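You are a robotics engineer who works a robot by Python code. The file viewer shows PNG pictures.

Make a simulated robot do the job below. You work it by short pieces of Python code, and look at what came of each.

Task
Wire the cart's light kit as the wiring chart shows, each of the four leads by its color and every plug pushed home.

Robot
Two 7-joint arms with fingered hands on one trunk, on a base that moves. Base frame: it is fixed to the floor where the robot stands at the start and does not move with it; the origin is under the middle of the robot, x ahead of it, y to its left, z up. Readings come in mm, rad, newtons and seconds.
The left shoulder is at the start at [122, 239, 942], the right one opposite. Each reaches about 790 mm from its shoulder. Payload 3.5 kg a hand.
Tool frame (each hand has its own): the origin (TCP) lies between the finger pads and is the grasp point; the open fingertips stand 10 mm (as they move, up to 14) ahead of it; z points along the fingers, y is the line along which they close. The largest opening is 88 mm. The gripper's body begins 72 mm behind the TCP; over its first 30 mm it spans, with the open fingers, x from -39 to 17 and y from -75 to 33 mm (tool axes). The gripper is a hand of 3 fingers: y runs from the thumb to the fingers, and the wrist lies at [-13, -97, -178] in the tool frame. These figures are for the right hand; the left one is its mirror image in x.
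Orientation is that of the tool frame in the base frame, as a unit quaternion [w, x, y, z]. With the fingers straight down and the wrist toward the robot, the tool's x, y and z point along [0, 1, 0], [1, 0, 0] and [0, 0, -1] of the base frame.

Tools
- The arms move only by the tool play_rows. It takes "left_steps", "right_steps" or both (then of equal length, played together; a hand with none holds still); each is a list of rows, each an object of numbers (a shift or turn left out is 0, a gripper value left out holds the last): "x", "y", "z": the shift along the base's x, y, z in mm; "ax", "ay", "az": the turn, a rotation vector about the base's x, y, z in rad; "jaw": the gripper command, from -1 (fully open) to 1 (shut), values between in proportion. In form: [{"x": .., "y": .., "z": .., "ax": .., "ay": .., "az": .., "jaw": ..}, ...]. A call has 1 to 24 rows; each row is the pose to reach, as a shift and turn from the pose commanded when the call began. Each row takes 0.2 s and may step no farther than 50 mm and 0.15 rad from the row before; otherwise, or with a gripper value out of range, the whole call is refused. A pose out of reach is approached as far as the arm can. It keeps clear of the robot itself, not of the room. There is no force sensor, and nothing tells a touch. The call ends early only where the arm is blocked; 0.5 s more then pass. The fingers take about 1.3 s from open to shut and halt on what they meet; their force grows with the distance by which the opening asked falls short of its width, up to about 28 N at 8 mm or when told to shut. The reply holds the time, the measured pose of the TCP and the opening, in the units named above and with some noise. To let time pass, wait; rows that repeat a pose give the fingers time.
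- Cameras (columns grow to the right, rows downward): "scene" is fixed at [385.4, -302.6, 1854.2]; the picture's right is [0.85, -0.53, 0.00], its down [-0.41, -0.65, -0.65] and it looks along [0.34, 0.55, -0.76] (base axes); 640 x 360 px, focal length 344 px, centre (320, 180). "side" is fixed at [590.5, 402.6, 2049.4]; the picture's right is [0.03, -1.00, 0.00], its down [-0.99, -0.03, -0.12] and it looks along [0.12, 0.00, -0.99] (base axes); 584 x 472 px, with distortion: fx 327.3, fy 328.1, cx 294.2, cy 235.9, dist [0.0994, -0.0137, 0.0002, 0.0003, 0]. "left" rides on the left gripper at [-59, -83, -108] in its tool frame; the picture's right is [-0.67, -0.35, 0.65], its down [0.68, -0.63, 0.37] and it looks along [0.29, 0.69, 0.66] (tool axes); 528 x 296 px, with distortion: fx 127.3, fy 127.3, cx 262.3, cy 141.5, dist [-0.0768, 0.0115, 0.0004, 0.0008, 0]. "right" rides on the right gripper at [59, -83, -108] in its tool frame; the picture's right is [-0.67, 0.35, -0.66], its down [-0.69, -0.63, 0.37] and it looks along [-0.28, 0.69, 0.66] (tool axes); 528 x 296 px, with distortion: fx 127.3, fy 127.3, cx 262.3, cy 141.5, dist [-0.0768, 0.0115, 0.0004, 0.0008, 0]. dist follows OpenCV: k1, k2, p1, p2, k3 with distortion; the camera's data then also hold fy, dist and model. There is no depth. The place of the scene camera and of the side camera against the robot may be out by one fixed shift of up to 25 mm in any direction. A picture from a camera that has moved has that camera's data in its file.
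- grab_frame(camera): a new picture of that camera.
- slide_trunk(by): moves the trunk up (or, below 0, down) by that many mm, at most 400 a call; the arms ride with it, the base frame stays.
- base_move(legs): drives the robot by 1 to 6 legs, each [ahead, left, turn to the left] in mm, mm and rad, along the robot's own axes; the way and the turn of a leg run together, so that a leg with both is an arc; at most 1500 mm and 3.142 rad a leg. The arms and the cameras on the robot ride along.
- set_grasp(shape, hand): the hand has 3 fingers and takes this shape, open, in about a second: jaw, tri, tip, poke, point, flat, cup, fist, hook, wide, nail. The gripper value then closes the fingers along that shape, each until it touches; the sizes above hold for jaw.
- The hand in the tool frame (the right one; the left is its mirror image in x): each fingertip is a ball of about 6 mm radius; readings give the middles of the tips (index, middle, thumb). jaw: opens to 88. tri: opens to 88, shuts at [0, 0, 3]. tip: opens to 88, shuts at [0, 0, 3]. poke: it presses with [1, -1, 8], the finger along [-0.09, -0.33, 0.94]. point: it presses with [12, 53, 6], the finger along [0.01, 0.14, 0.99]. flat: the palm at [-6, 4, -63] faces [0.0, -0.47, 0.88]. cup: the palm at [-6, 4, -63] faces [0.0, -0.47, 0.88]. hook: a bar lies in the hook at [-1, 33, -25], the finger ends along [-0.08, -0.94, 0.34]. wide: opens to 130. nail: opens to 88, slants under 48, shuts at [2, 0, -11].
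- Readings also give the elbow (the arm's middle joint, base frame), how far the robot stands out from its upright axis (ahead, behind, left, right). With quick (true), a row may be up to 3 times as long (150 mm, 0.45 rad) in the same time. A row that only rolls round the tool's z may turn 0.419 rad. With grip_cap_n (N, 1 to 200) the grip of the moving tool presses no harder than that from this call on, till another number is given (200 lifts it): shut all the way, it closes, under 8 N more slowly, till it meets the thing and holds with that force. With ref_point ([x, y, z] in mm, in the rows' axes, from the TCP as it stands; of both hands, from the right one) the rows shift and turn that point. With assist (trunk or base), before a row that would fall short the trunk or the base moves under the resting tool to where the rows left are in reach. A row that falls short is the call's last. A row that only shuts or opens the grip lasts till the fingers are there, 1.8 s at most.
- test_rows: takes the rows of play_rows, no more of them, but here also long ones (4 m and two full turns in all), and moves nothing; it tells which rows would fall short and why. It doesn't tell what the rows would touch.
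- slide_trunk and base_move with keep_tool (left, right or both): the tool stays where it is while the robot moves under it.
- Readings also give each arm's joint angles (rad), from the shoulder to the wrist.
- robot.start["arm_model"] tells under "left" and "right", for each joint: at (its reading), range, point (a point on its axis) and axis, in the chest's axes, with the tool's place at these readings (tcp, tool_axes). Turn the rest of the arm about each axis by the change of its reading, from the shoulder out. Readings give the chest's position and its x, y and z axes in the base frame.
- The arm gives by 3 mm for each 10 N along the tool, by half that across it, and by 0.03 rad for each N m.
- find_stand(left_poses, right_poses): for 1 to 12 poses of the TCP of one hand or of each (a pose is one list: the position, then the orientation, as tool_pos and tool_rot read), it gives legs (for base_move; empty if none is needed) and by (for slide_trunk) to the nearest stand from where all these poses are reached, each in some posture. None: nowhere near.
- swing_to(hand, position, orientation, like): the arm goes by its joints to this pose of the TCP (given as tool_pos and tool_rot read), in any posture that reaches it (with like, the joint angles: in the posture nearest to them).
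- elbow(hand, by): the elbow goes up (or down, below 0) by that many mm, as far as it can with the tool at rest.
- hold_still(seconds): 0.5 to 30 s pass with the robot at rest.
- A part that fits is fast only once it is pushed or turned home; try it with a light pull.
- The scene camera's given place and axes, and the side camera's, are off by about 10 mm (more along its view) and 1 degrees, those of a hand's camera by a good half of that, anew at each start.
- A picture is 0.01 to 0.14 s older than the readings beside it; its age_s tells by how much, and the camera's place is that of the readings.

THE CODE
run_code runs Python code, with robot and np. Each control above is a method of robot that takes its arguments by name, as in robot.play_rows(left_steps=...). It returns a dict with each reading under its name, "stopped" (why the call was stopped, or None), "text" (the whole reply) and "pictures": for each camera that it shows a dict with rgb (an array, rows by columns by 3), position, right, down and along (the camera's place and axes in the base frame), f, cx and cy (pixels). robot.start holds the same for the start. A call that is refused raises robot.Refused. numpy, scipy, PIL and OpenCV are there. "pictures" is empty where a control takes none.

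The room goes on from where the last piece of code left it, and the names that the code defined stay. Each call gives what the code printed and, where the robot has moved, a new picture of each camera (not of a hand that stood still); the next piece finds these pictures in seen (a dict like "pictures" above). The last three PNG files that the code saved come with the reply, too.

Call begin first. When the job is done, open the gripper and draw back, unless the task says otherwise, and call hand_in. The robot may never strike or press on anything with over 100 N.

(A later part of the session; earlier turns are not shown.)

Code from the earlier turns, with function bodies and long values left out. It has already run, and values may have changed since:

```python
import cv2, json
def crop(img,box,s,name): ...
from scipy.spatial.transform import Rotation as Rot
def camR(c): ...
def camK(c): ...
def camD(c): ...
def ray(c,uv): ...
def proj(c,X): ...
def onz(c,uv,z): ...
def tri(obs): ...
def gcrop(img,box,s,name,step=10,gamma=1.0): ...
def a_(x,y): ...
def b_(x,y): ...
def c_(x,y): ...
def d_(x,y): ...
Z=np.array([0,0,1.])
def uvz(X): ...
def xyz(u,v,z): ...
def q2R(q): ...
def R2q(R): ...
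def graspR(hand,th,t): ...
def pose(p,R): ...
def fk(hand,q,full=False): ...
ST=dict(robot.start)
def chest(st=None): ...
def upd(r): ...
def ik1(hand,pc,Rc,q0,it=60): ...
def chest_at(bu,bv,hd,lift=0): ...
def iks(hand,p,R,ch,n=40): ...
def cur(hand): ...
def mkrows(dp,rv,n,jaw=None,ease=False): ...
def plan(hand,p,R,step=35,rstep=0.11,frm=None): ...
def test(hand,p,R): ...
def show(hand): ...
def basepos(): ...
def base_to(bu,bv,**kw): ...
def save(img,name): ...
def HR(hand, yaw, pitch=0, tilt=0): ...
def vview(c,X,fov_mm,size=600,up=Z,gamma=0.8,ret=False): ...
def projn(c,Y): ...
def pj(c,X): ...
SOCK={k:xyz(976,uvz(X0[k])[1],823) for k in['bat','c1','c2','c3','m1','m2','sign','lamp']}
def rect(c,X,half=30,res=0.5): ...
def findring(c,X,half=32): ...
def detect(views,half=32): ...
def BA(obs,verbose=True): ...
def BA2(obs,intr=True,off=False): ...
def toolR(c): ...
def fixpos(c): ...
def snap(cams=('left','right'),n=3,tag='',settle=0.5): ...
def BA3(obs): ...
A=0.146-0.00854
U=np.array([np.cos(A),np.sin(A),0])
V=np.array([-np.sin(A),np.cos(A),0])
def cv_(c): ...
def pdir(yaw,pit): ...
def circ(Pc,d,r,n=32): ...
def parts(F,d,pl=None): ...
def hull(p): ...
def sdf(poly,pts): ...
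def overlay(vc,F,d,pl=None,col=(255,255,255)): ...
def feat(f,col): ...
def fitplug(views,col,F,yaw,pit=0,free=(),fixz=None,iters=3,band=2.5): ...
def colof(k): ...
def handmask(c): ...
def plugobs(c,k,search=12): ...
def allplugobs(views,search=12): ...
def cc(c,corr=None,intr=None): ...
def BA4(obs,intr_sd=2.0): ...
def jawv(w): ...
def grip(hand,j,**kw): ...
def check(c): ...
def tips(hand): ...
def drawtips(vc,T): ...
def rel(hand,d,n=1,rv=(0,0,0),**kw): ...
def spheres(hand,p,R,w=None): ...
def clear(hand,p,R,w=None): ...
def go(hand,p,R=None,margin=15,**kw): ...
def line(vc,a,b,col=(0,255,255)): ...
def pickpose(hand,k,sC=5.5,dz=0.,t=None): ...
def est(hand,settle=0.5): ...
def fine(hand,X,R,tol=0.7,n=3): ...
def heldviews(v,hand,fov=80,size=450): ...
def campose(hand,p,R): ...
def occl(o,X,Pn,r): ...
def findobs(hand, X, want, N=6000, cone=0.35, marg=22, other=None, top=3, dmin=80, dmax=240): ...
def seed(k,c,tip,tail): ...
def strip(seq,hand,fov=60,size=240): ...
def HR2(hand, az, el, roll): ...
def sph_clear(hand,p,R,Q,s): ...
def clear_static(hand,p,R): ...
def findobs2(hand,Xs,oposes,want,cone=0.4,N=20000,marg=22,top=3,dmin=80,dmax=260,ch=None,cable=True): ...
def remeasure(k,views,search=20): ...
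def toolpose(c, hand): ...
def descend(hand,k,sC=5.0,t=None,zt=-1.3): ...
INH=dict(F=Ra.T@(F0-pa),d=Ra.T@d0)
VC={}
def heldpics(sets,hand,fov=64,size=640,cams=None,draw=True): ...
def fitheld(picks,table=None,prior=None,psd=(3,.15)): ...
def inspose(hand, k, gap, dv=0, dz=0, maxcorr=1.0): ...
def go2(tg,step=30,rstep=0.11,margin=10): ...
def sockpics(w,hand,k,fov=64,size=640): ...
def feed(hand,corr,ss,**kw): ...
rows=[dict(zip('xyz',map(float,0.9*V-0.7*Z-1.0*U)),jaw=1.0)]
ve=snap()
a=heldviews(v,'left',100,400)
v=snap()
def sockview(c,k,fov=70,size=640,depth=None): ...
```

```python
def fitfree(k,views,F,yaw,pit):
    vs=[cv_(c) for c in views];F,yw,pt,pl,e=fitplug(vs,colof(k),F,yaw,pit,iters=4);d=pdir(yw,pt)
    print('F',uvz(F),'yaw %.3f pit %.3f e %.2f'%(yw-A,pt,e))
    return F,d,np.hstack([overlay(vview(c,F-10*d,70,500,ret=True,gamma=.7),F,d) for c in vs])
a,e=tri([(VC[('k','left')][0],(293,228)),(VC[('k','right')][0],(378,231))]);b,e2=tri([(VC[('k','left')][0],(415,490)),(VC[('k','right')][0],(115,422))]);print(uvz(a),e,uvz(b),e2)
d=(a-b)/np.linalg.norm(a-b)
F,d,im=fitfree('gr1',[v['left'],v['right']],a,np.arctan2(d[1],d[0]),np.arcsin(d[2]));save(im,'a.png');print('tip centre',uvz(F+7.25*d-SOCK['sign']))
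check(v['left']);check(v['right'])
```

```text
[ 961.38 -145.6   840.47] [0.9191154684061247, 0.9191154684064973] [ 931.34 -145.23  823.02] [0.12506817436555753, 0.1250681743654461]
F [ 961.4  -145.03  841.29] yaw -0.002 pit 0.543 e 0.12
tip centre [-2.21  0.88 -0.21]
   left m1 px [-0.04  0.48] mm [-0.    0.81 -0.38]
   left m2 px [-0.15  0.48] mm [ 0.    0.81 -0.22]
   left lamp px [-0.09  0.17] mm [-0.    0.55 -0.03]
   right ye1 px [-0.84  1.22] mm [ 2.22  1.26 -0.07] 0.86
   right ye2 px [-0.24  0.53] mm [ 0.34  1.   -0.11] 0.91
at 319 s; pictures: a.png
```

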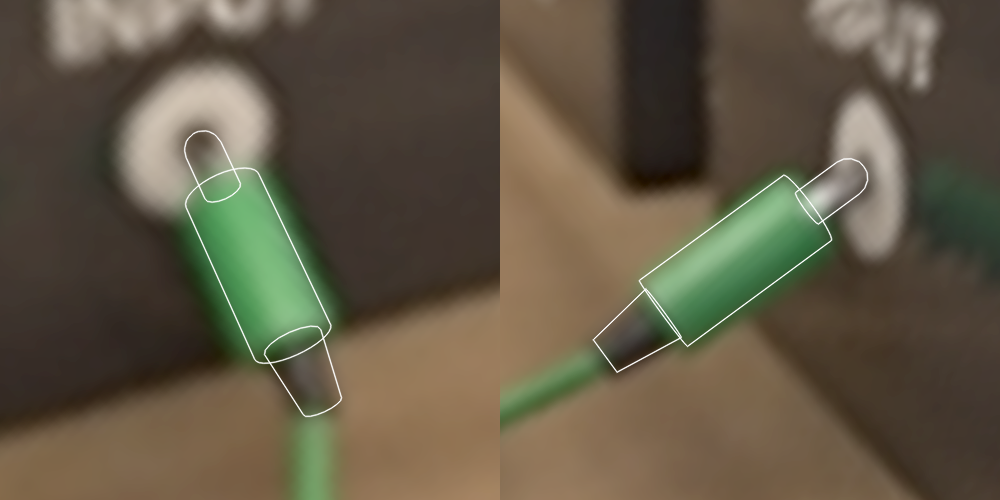

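```python
def grasp_on(hand,F,d,trel=0.28,sF=17.5,z0=3.4,y0=-0.8):
    yaw=np.arctan2(d[1],d[0]);pit=np.arcsin(d[2]);R=graspR(hand,yaw,pit+trel);sg=1 if hand=='left' else -1
    dl=R.T@d;P0=np.array([0,y0,z0]);Fl=P0+dl*(sF-P0@dl)
    INH.update(F=Fl,d=dl);return F-R@Fl,R
F=F-0.6*V
X,R=grasp_on('left',F,d,sF=18.0);print(uvz(X),INH,clear('left',X,R))
go('left',xyz(900,-110,885),graspR('left',A,0.7),margin=10)
go('left',X-R[:,2]*22,R,margin=3);fine('left',X-R[:,2]*22,R,n=1)
p,R1=est('left',0);rel('left',X-p,4);p,R1=fine('left',X,R,tol=0.6,n=2)
w0=snap(settle=0)
grip('left',1.0,grip_cap_n=3);w1=snap();print(ST['left_grip_width'],ST['left_fingertips'])
save(heldpics([w0,w1],'left'),'a.png')
```

```text
[ 944.3  -146.4   834.78] {'F': array([16.4 , -0.8 ,  8.11]), 'd': array([ 0.96, -0.  ,  0.28])} (11.409244402972945, 'sign')
left uvz [ 900.63 -109.95  883.8 ] q [ 1.64  1.06 -1.46  1.69  1.55 -0.5  -0.59] elb [ 606.13  201.54 1095.8 ] w 25.3
   err 1.4 mm 0.010 rad
left uvz [ 926.75 -145.16  849.4 ] q [ 1.55  0.9  -1.41  1.57  1.18 -0.45 -0.41] elb [ 626.19  169.19 1054.9 ] w 25.3
   err 1.9 mm 0.015 rad
fine 1 [0.67 0.47 1.  ] [ 0.71 -0.15 -4.9 ]
fine 2 [-0.81 -0.45  0.35] [-4.06 -1.68  0.44]
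left w 10.0 [[-5.3, 11.1, 3.1], [8.9, 9.3, 4.2], [0.2, -12.2, 1.7]]
8.6 [[-4.6, 10.2, 3.7], [8.9, 9.3, 4.2], [-0.9, -11.0, 2.0]]
at 330 s; pictures: scene, left, side, a.png
```

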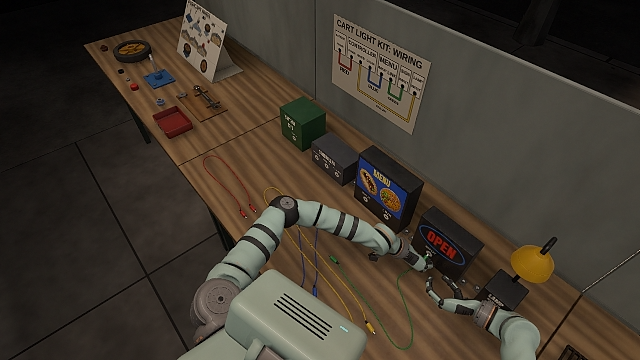

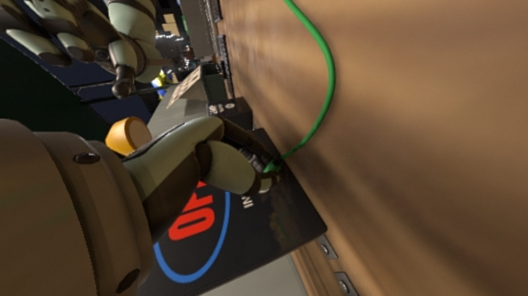

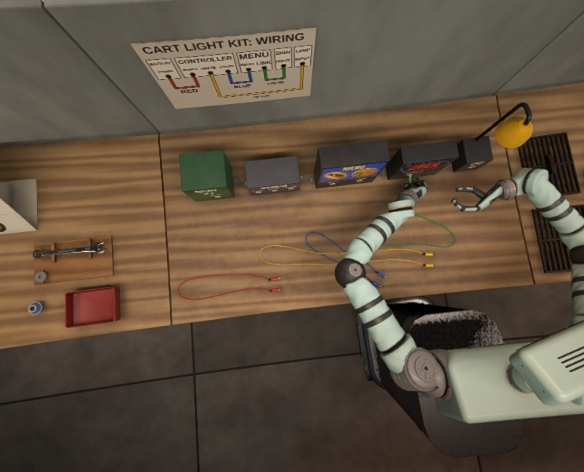

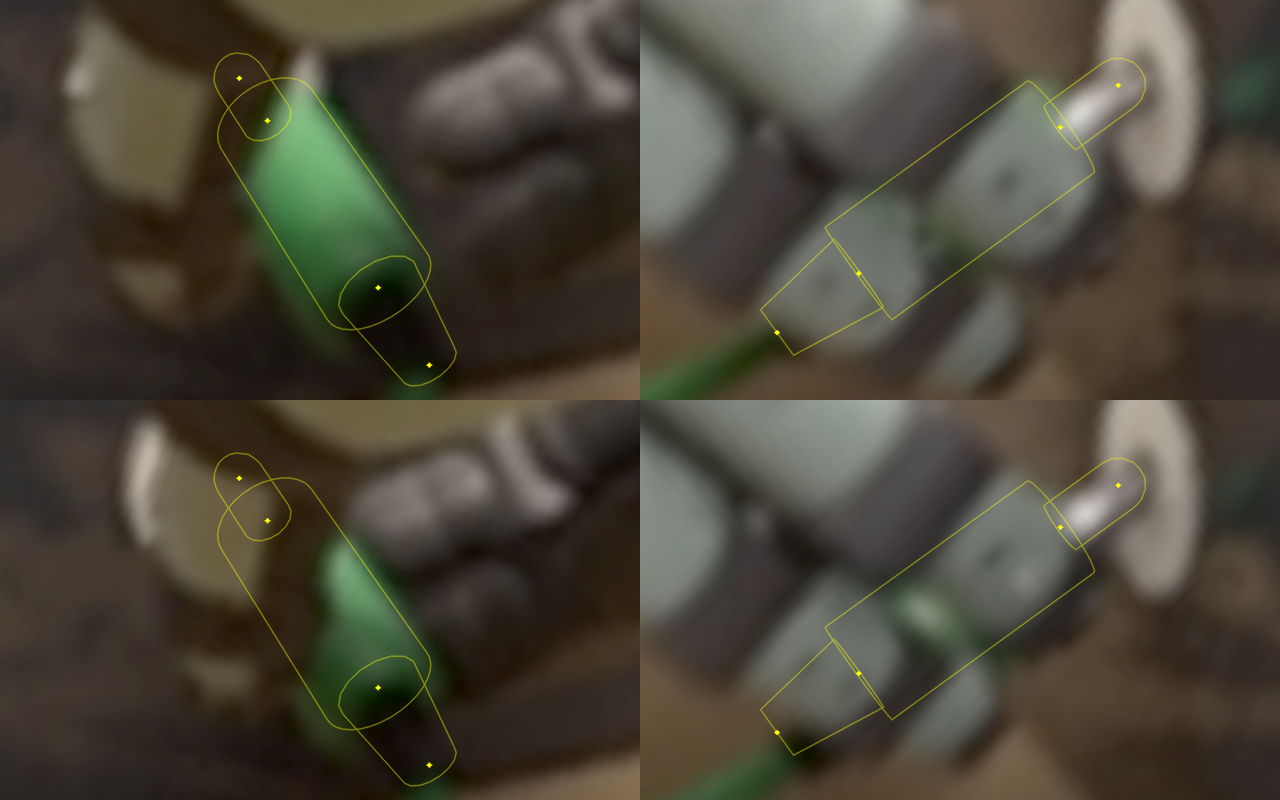

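```python
grip('left',jawv(20));p,R1=est('left');rel('left',R1[:,2]*2.5,2);INH['F']=INH['F']-np.array([0,0,2.5])
w0=snap()
grip('left',1.0,grip_cap_n=3);w1=snap();print(ST['left_grip_width'],ST['left_fingertips'])
save(heldpics([w0,w1],'left'),'a.png')
```

```text
left w 18.3 [[-5.0, 16.2, 4.3], [10.7, 15.7, 3.2], [-0.1, -16.1, 2.9]]
left w 7.5 [[-4.8, 9.7, 4.1], [9.9, 9.2, 3.9], [0.1, -12.1, 3.1]]
7.0 [[-4.8, 9.7, 4.1], [9.1, 10.5, 3.8], [0.1, -12.1, 3.1]]
at 335 s; pictures: scene, side, a.png
```

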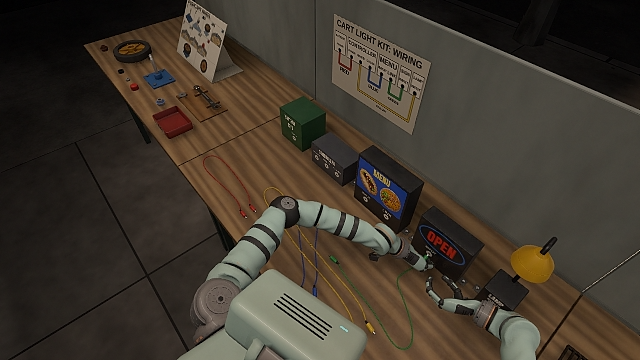

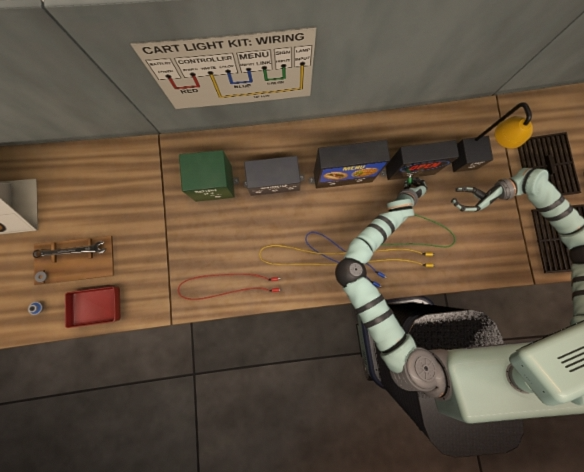

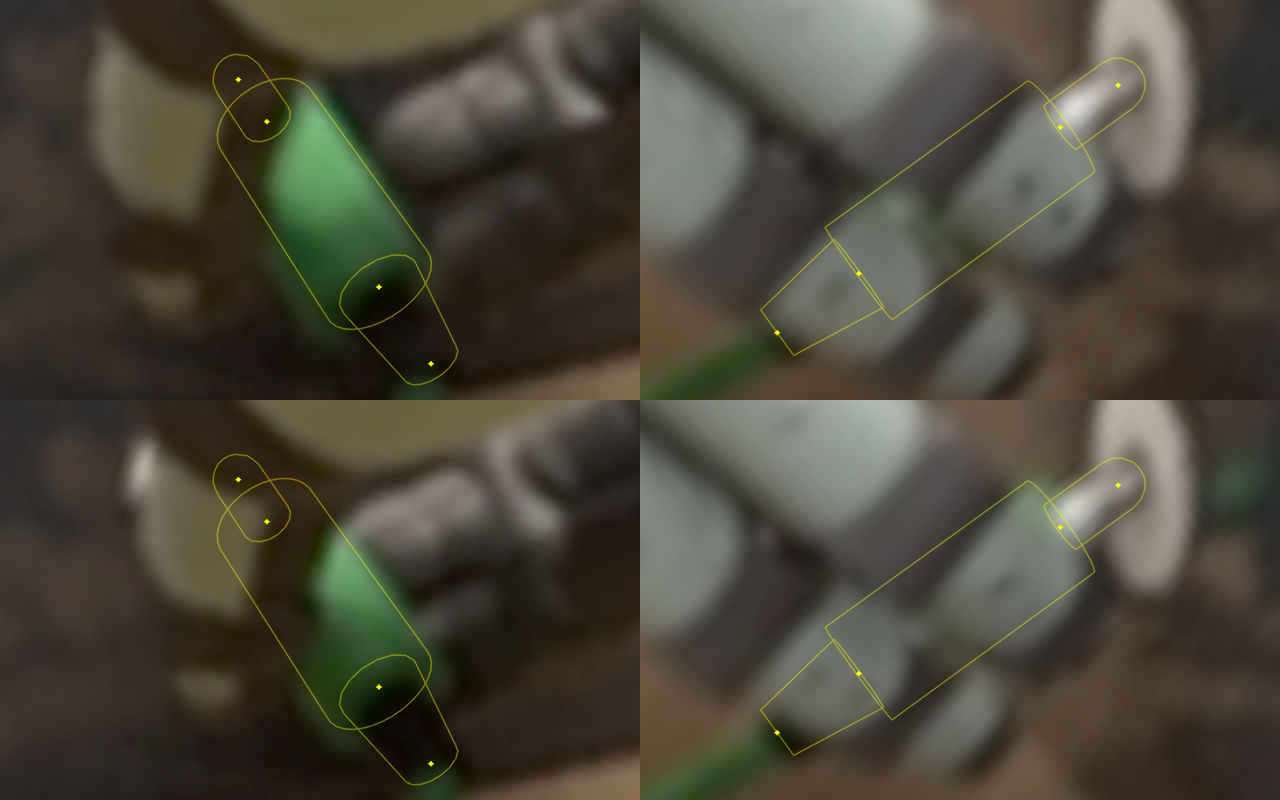

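```python
def pivot(hand,P0,rv,n,shift=np.zeros(3),**kw):
    p,R=est(hand,0);rows=[]
    for i in range(1,n+1):
        r=np.array(rv)*i/n;dp=P0+Rot.from_rotvec(r).apply(p-P0)-p+shift*i/n
        rows.append(dict(zip(['x','y','z','ax','ay','az'],map(float,np.r_[dp,r]))))
    t=robot.test_rows(**{hand+'_steps':rows})['text'];assert 'every row is in reach' in t,t
    return upd(robot.play_rows(**{hand+'_steps':rows},**kw))
pivot('left',SOCK['sign']-2.2*U,0.565*V,9)
w=snap();print(ST['time'],ST['left_grip_width'],ST['left_fingertips']);show('left')
p,R=toolpose(w,'left');dd=Rot.from_rotvec(R.T@V*-0.022).apply(INH['d']);INH['F']=INH['F']+7.25*(INH['d']-dd);INH['d']=dd
save(sockpics(w,'left','sign'),'a.png')
```

```text
338.0 8.9 [[-4.5, 8.9, 4.1], [9.1, 10.5, 3.8], [-0.9, -11.9, 2.4]]
left uvz [ 942.49 -147.44  845.5 ] q [ 1.66  0.64 -1.36  0.93  2.38 -1.07 -0.95] elb [ 655.12   93.01 1062.1 ] w 8.9
tip-socket [-1.19 -0.58 -0.33] dir [ 1.  0. -0.]
at 338 s; pictures: scene, left, side, a.png
```

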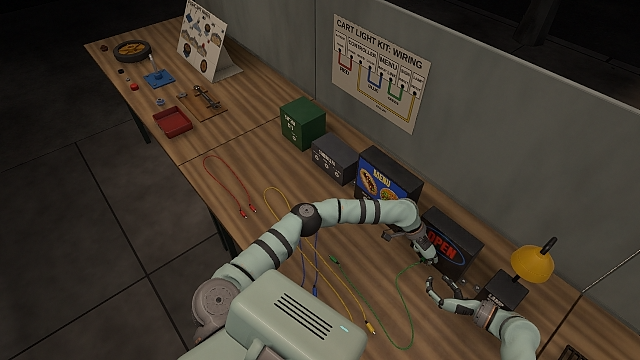

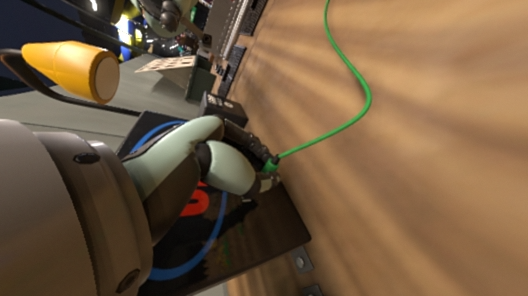

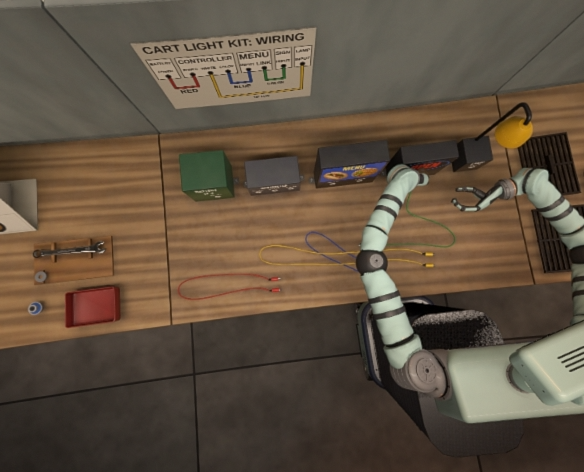

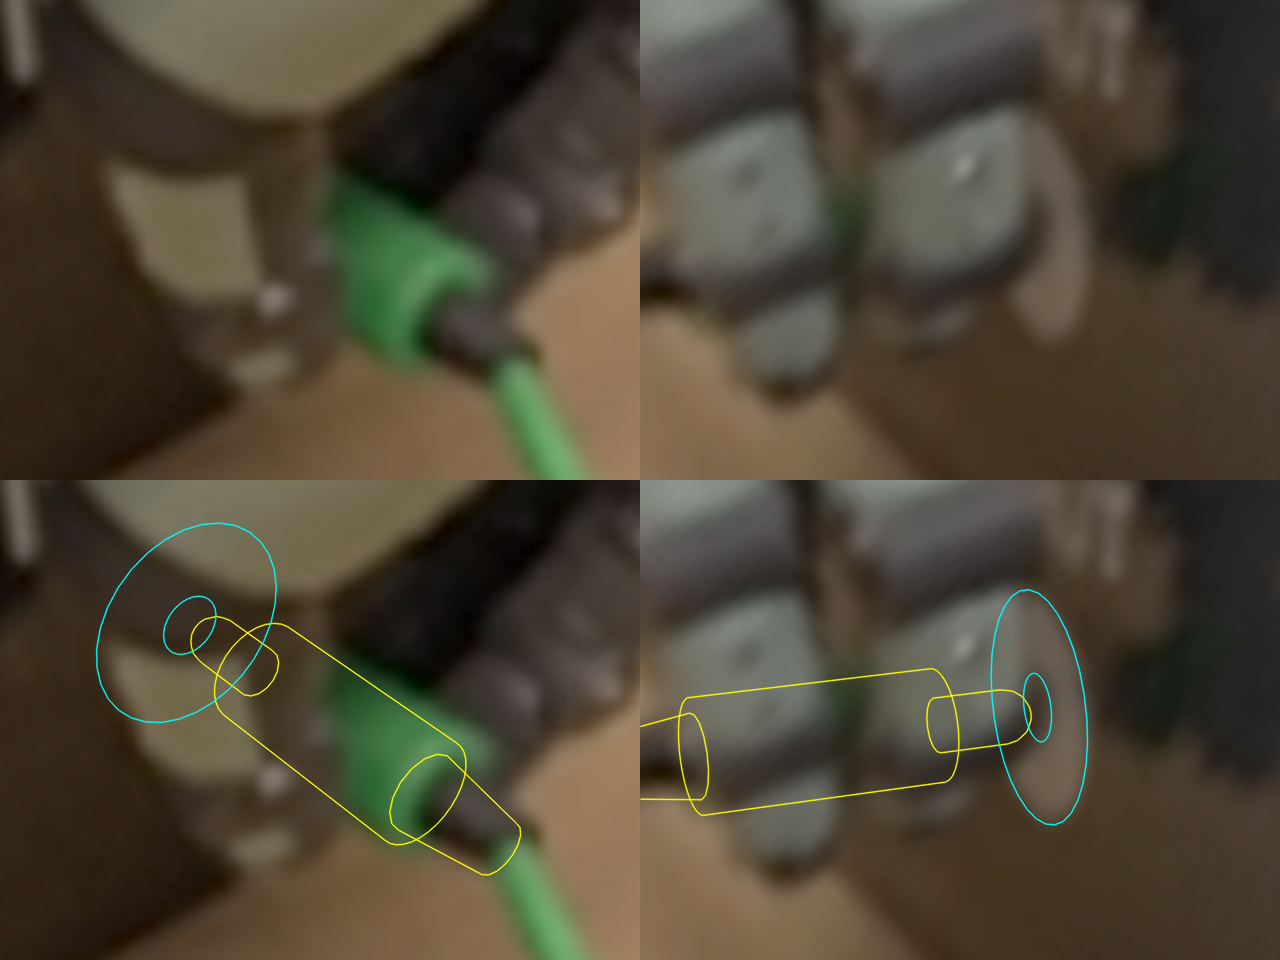

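```python
rows=[dict(zip('xyz',map(float,0.8*V+0.2*Z+s*U)),jaw=1.0) for s in(0,0.5,2,4,6,8)]
upd(robot.play_rows(left_steps=rows,grip_cap_n=10))
w=snap();print(ST['time'],ST['left_grip_width'],ST['left_fingertips'])
save(sockpics(w,'left','sign'),'a.png')
```

```text
339.9 7.2 [[-5.9, 8.8, 3.9], [9.6, 9.7, 3.9], [-1.6, -10.3, 2.7]]
tip-socket [ 6.43 -0.51  0.36] dir [ 1. -0. -0.]
at 340 s; pictures: scene, left, side, a.png
```

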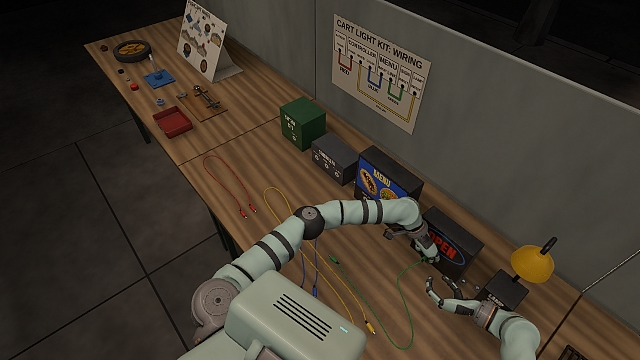

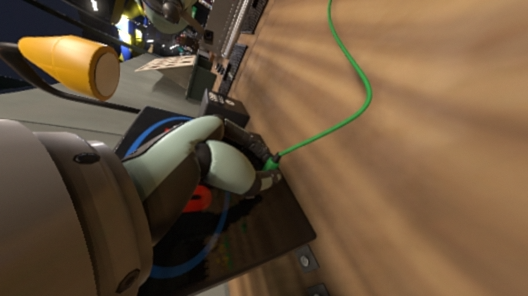

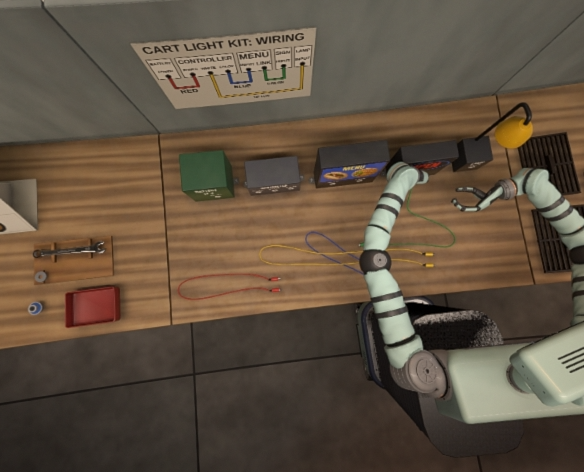

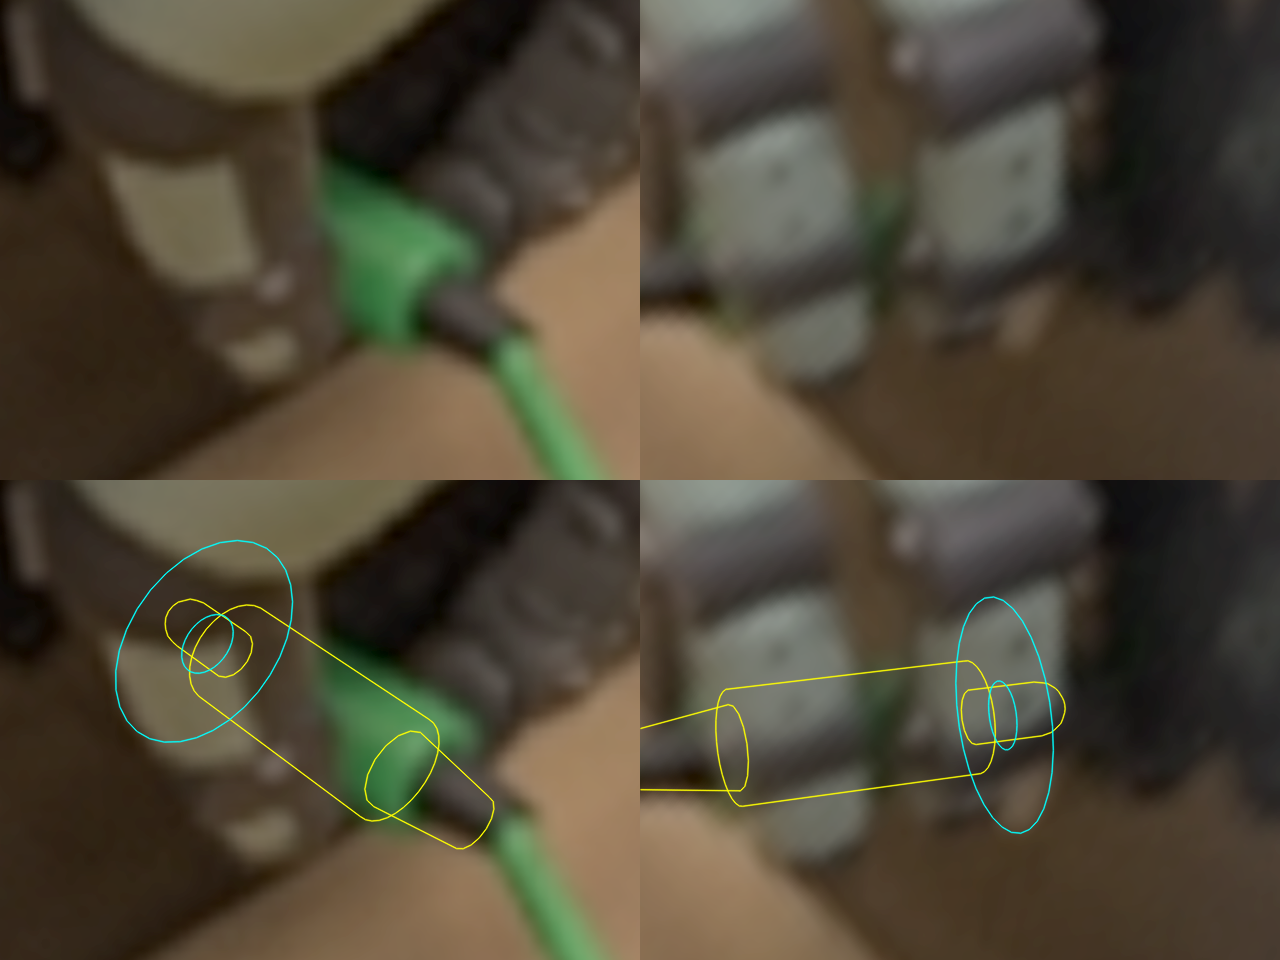

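```python
rows=[dict(zip('xyz',map(float,s*U)),jaw=1.0) for s in(0,1.5,3)]
upd(robot.play_rows(left_steps=rows,grip_cap_n=14))
w=snap();print(ST['time'],ST['left_grip_width'],ST['left_fingertips'])
save(sockpics(w,'left','sign'),'a.png')
grip('left',jawv(24));p,R=est('left');print(uvz(p));rel('left',-R[:,2]*30-15*U+10*V,3)
w=snap()
F,d,im=fitfree('gr1',[w['right']],SOCK['sign']-3*U,A,0.05)
save(np.hstack([sockview(w[h],'sign',depth=10) for h in w]),'b.png')
```

```text
341.4 7.4 [[-5.2, 8.8, 2.5], [9.6, 9.7, 3.9], [-2.7, -10.1, 2.1]]
tip-socket [ 8.   -0.21 -0.24] dir [ 1.  0. -0.]
left w 24.6 [[-5.7, 17.7, 3.1], [8.8, 18.6, 2.9], [-0.9, -17.6, 2.4]]
[ 954.11 -145.82  845.76]
F [ 965.47 -148.87  846.85] yaw -0.273 pit 0.100 e 0.11
at 345 s; pictures: scene, left, side, a.png, b.png
```

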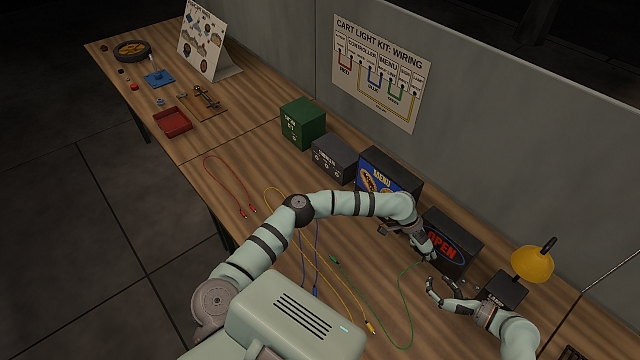

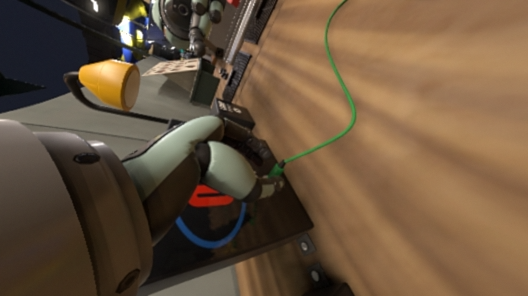

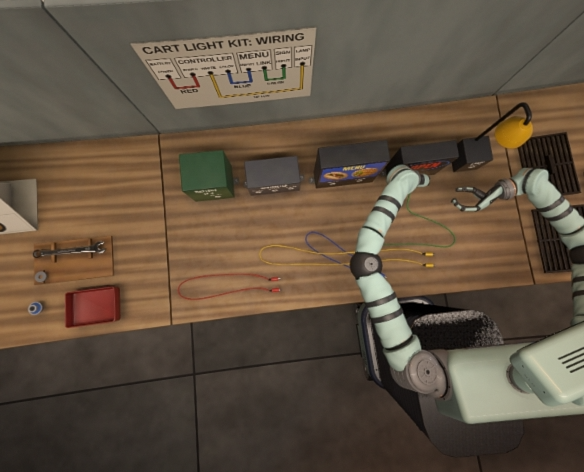

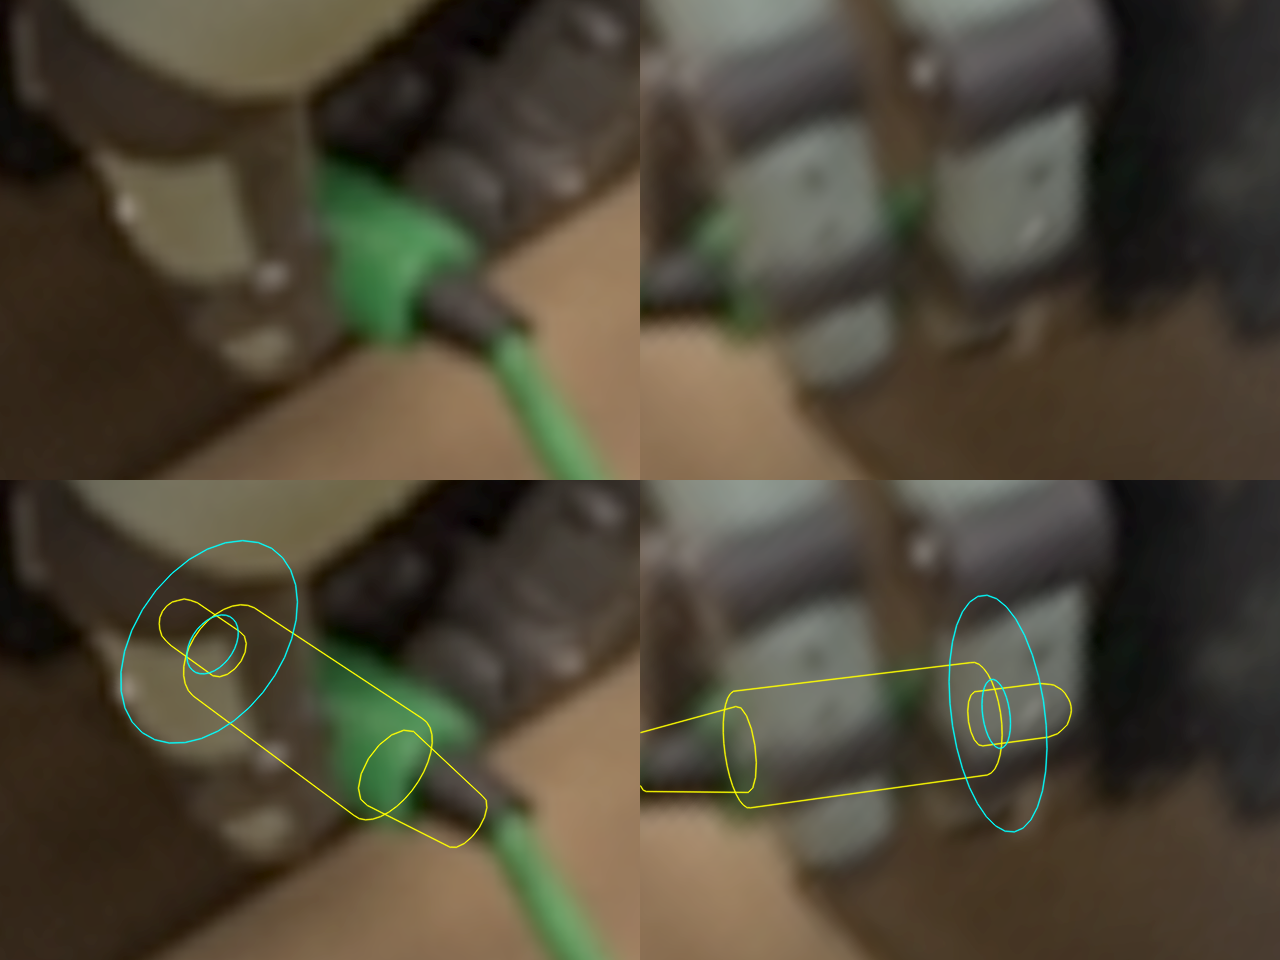

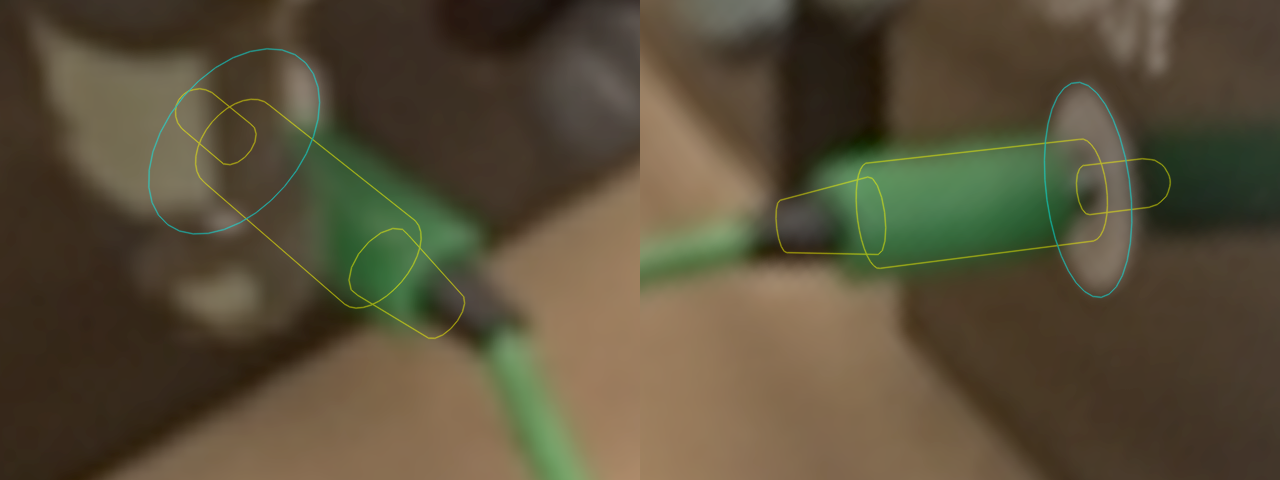

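```python
go('left',xyz(915,-140,895),graspR('left',A,0.45),margin=5)
upd(robot.set_grasp(shape='tip',hand='left'));grip('left',jawv(24))
F=SOCK['sign']-4.3*U-0.3*Z
X,R=grasp_on('left',F,U,trel=0.45,sF=18.0,z0=2.5,y0=-0.5);print(uvz(X))
go('left',X+20*Z,R,margin=3);fine('left',X+20*Z,R,n=1)
p,R1=est('left',0);rel('left',X-p,3);p,R1=fine('left',X,R,tol=0.7,n=2)
w0=snap(settle=0)
grip('left',1.0,grip_cap_n=12);w1=snap();print(ST['left_grip_width'],ST['left_fingertips'])
feed('left',0*Z,(2,4,6,8));w2=snap();print(ST['left_grip_width'],ST['left_fingertips'],uvz(toolpose(w2,'left')[0]-X))
save(np.vstack([np.hstack([sockview(w[h],'sign',depth=10,size=560) for h in w]) for w in(w0,w1,w2)]),'a.png')
```

```text
left uvz [ 914.55 -140.65  895.  ] q [ 1.76  0.89 -1.48  1.39  2.14 -0.77 -0.81] elb [ 635.68  147.99 1107.6 ] w 25.0
   err 0.8 mm 0.005 rad
left w 24.8 [[-0.2, 17.8, 3.6], [8.3, -3.1, -38.7], [0.6, -19.2, 3.2]]
[ 947.52 -146.42  847.2 ]
left uvz [ 949.44 -146.78  866.7 ] q [ 1.69  0.75 -1.42  1.15  2.2  -0.82 -0.95] elb [ 649.11  116.65 1073.3 ] w 24.3
   err 2.0 mm 0.005 rad
fine 1 [-0.23  1.24 -0.38] [-2.84 -3.06 -2.45]
fine 2 [ 0.23 -0.57  0.54] [1.11 3.   8.32]
left w 8.5 [[-1.1, 9.3, 3.0], [7.9, -3.7, -43.9], [-0.3, -10.4, 2.7]]
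8.4 [[-1.1, 9.3, 3.0], [7.9, -3.2, -46.8], [-0.3, -10.4, 2.7]]
8.3 [[-2.0, 8.7, 2.6], [7.3, -2.4, -48.3], [-3.5, -9.8, 2.0]] [ 3.17 -0.81 -0.86]
at 358 s; pictures: scene, left, side, a.png
```

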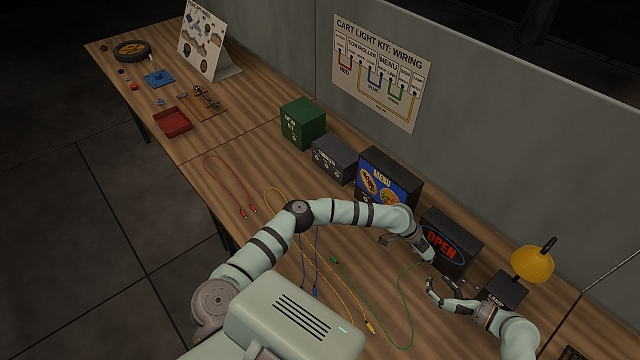

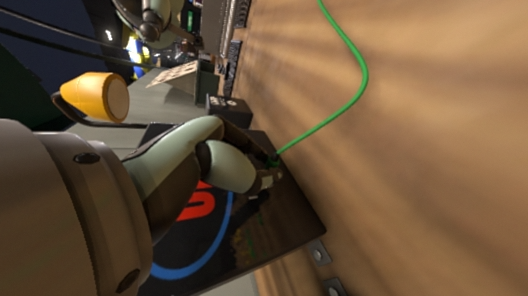

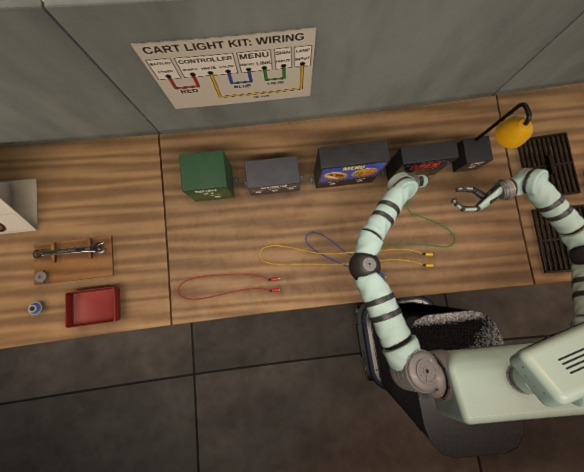

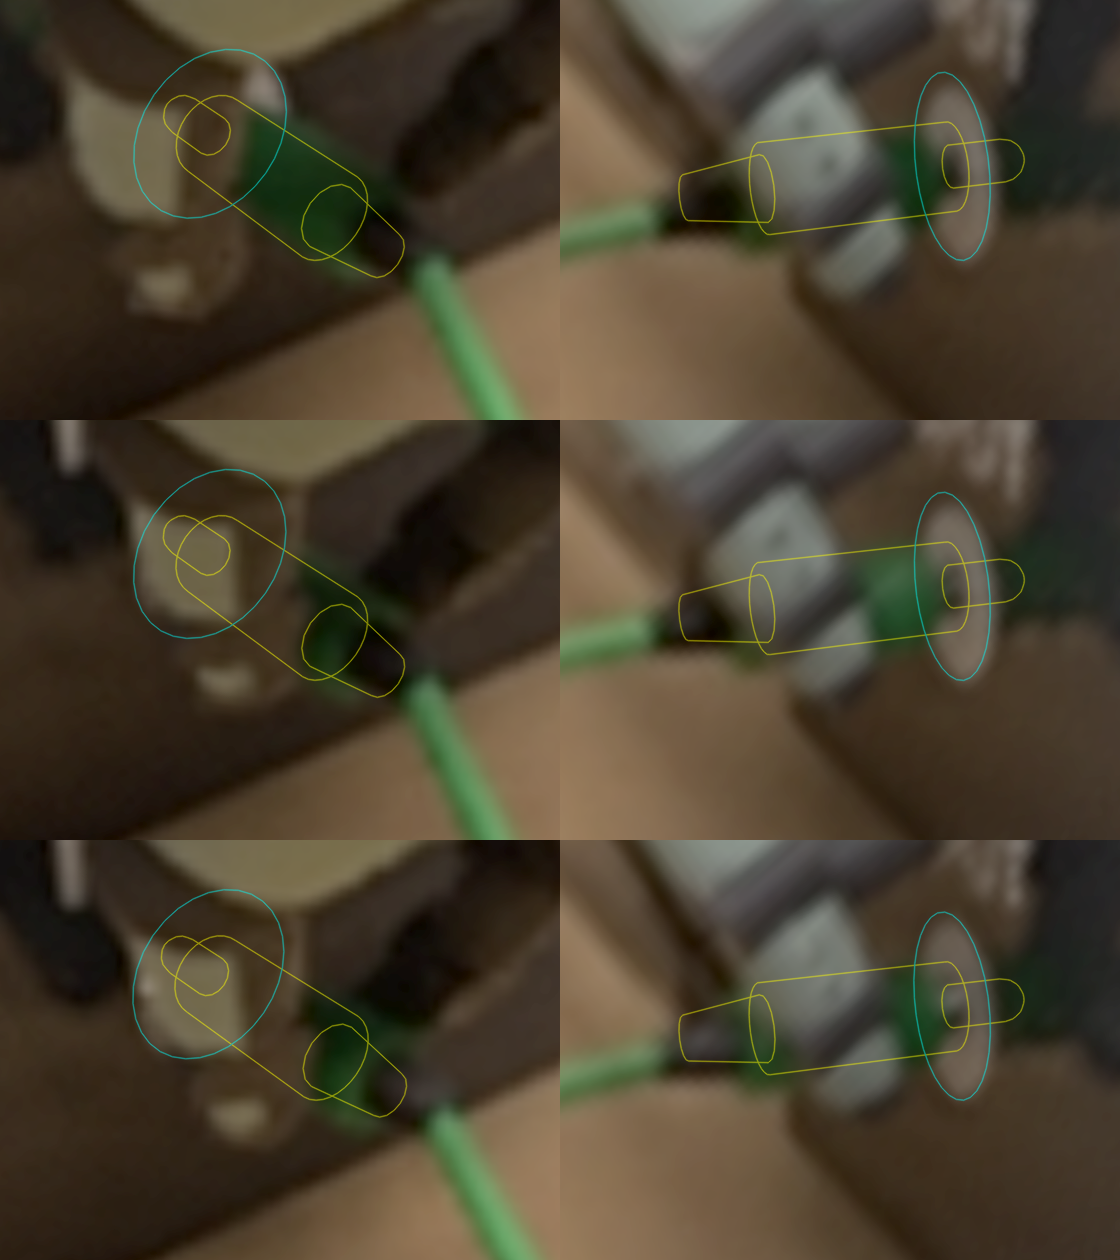

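```python
rows=[dict(zip('xyz',map(float,c)),jaw=1.0) for c in(0*U,0*U,1.0*Z+0.4*V,2*Z+0.8*V,2*Z+0.8*V+1.5*U,2*Z+0.8*V+3*U)]
r=upd(robot.play_rows(left_steps=rows,grip_cap_n=20));print(r['text'][-900:])
w3=snap();print(ST['left_grip_width'],ST['left_fingertips'],uvz(toolpose(w3,'left')[0]-X))
save(np.vstack([np.hstack([sockview(w[h],'sign',depth=10,size=560) for h in w]) for w in(w2,w3)]),'a.png')
```

```text
.0]
left_tool_rot: [-0.012, 0.973, 0.061, 0.222]
left_grip_width: 7.3
left_shape: tip
left_fingertips: [[-1.4, 8.5, 3.0], [6.9, -2.0, -49.5], [-3.2, -8.5, 2.0]]
left_joint angles: [1.637, 0.707, -1.377, 1.077, 2.204, -0.84, -1.021]
left_elbow: [628.3, 198.0, 1056.8]
right_tool_pos: [873.4, -114.5, 964.8]
right_tool_rot: [0.512, -0.438, 0.636, 0.376]
right_grip_width: 26.9
right_shape: jaw
right_fingertips: [[5.0, 19.4, 2.7], [-8.8, 18.5, 2.5], [0.4, -20.0, 1.6]]
right_joint angles: [1.197, 0.782, -0.686, 1.361, 2.834, -1.34, -2.339]
right_elbow: [686.8, -496.8, 967.8]
left joints allow a turn about the tool's z of: [0.524, -0.349]
trunk travel left (down, up): [-153.0, 302.0]
robot x, y, heading: [286.8, -169.9, 0.149]
stands out: [704.0, 263.0, 385.0, 456.0]
chest position: [330.3, -166.3, 1070.1]
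chest axes: [[0.9597, 0.1468, -0.2396], [-0.151, 0.9885, 0.0008], [0.237, 0.0354, 0.9709]]
7.3 [[-1.4, 8.5, 3.0], [6.9, -2.0, -49.5], [-3.2, -8.5, 2.0]] [ 5.83 -0.42  1.42]
at 360 s; pictures: scene, side, a.png
```

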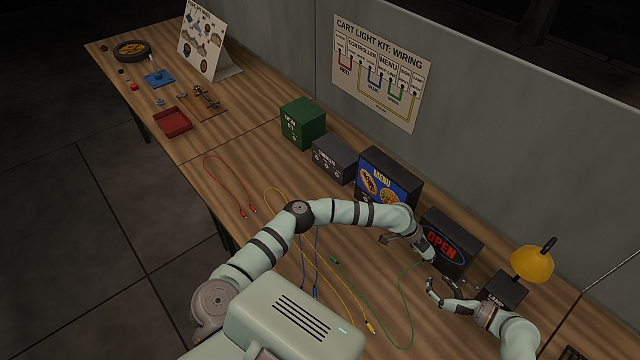

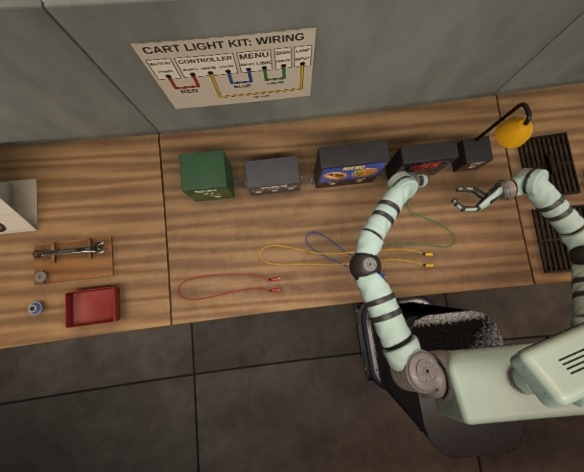

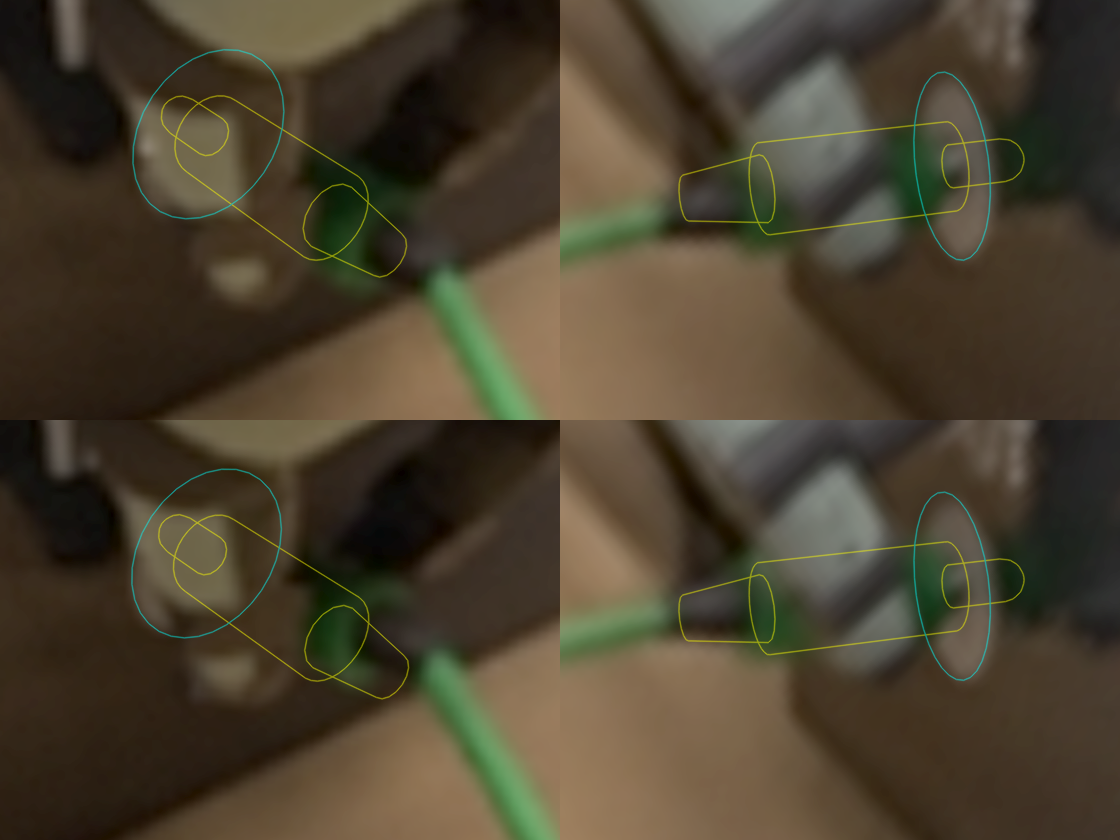

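```python
rel('left',-5.5*U,2);grip('left',jawv(24));p,R=est('left');rel('left',-R[:,2]*35-15*U+10*Z,3)
go('left',xyz(880,-60,900),HR('left',0.7,0.3,0.1))
w=snap()
save(np.hstack([sockview(w[h],'sign',size=640,fov=60) for h in w]),'a.png')
F,d,im=fitfree('gr1',[w['left'],w['right']],SOCK['sign']-3*U,A,0.02);save(im,'b.png');print(uvz(F-SOCK['sign']));check(w['left'])
o=findobs2('left',[SOCK['sign']-3*U],[cur('right')],(-0.15,0.5,1),N=40000,top=4,cone=.5,dmax=200,cable=False,marg=18)
```

```text
left w 25.0 [[-0.3, 18.6, 2.5], [7.4, -2.7, -41.4], [-0.2, -18.4, 2.1]]
left uvz [881.63 -61.19 898.6 ] q [ 1.77  1.23 -1.64  1.84  1.09 -0.48  0.89] elb [ 577.89  230.89 1131.9 ] w 25.0
   err 2.5 mm 0.006 rad
F [ 965.91 -146.83  846.98] yaw -0.034 pit -0.093 e 0.16
[-3.91 -0.91  1.73]
   left m1 px [-0.25  0.18] mm [-0.    0.28  0.3 ]
   left m2 px [-0.1   0.01] mm [-0.    0.04  0.18]
   left lamp px [ 0.25 -0.33] mm [ 0.   -1.74 -0.36]
639 candidates
  obs 3.54 px/mm tcp [ 877.17 -227.08  854.51] ang [ 1.85  0.87 -1.41] px [476.59 232.26] cam-X [-40.44  43.97  72.54] q [ 1.52  0.32 -0.72  0.71  2.37 -1.99 -2.05]
  obs 2.36 px/mm tcp [ 883.63 -225.81  892.97] ang [ 1.45  0.21 -2.52] px [388.75  45.66] cam-X [-39.33  61.58  59.81] q [ 1.29  0.71 -1.02  1.26  2.66 -0.96  2.7 ]
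  obs 2.20 px/mm tcp [ 877.55 -205.69  862.36] ang [ 1.73  0.72 -1.6 ] px [414.88 221.05] cam-X [-43.05  74.22  61.78] q [ 1.37  0.42 -0.59  0.92  2.34 -1.92 -2.17]
  obs 1.99 px/mm tcp [ 894.25 -235.96  886.28] ang [ 1.24  0.21 -2.74] px [360.54  39.82] cam-X [-55.72  55.4   66.42] q [ 1.22  0.7  -0.99  1.41  2.24 -0.63  2.74]
at 367 s; pictures: scene, left, side, a.png, b.png
```

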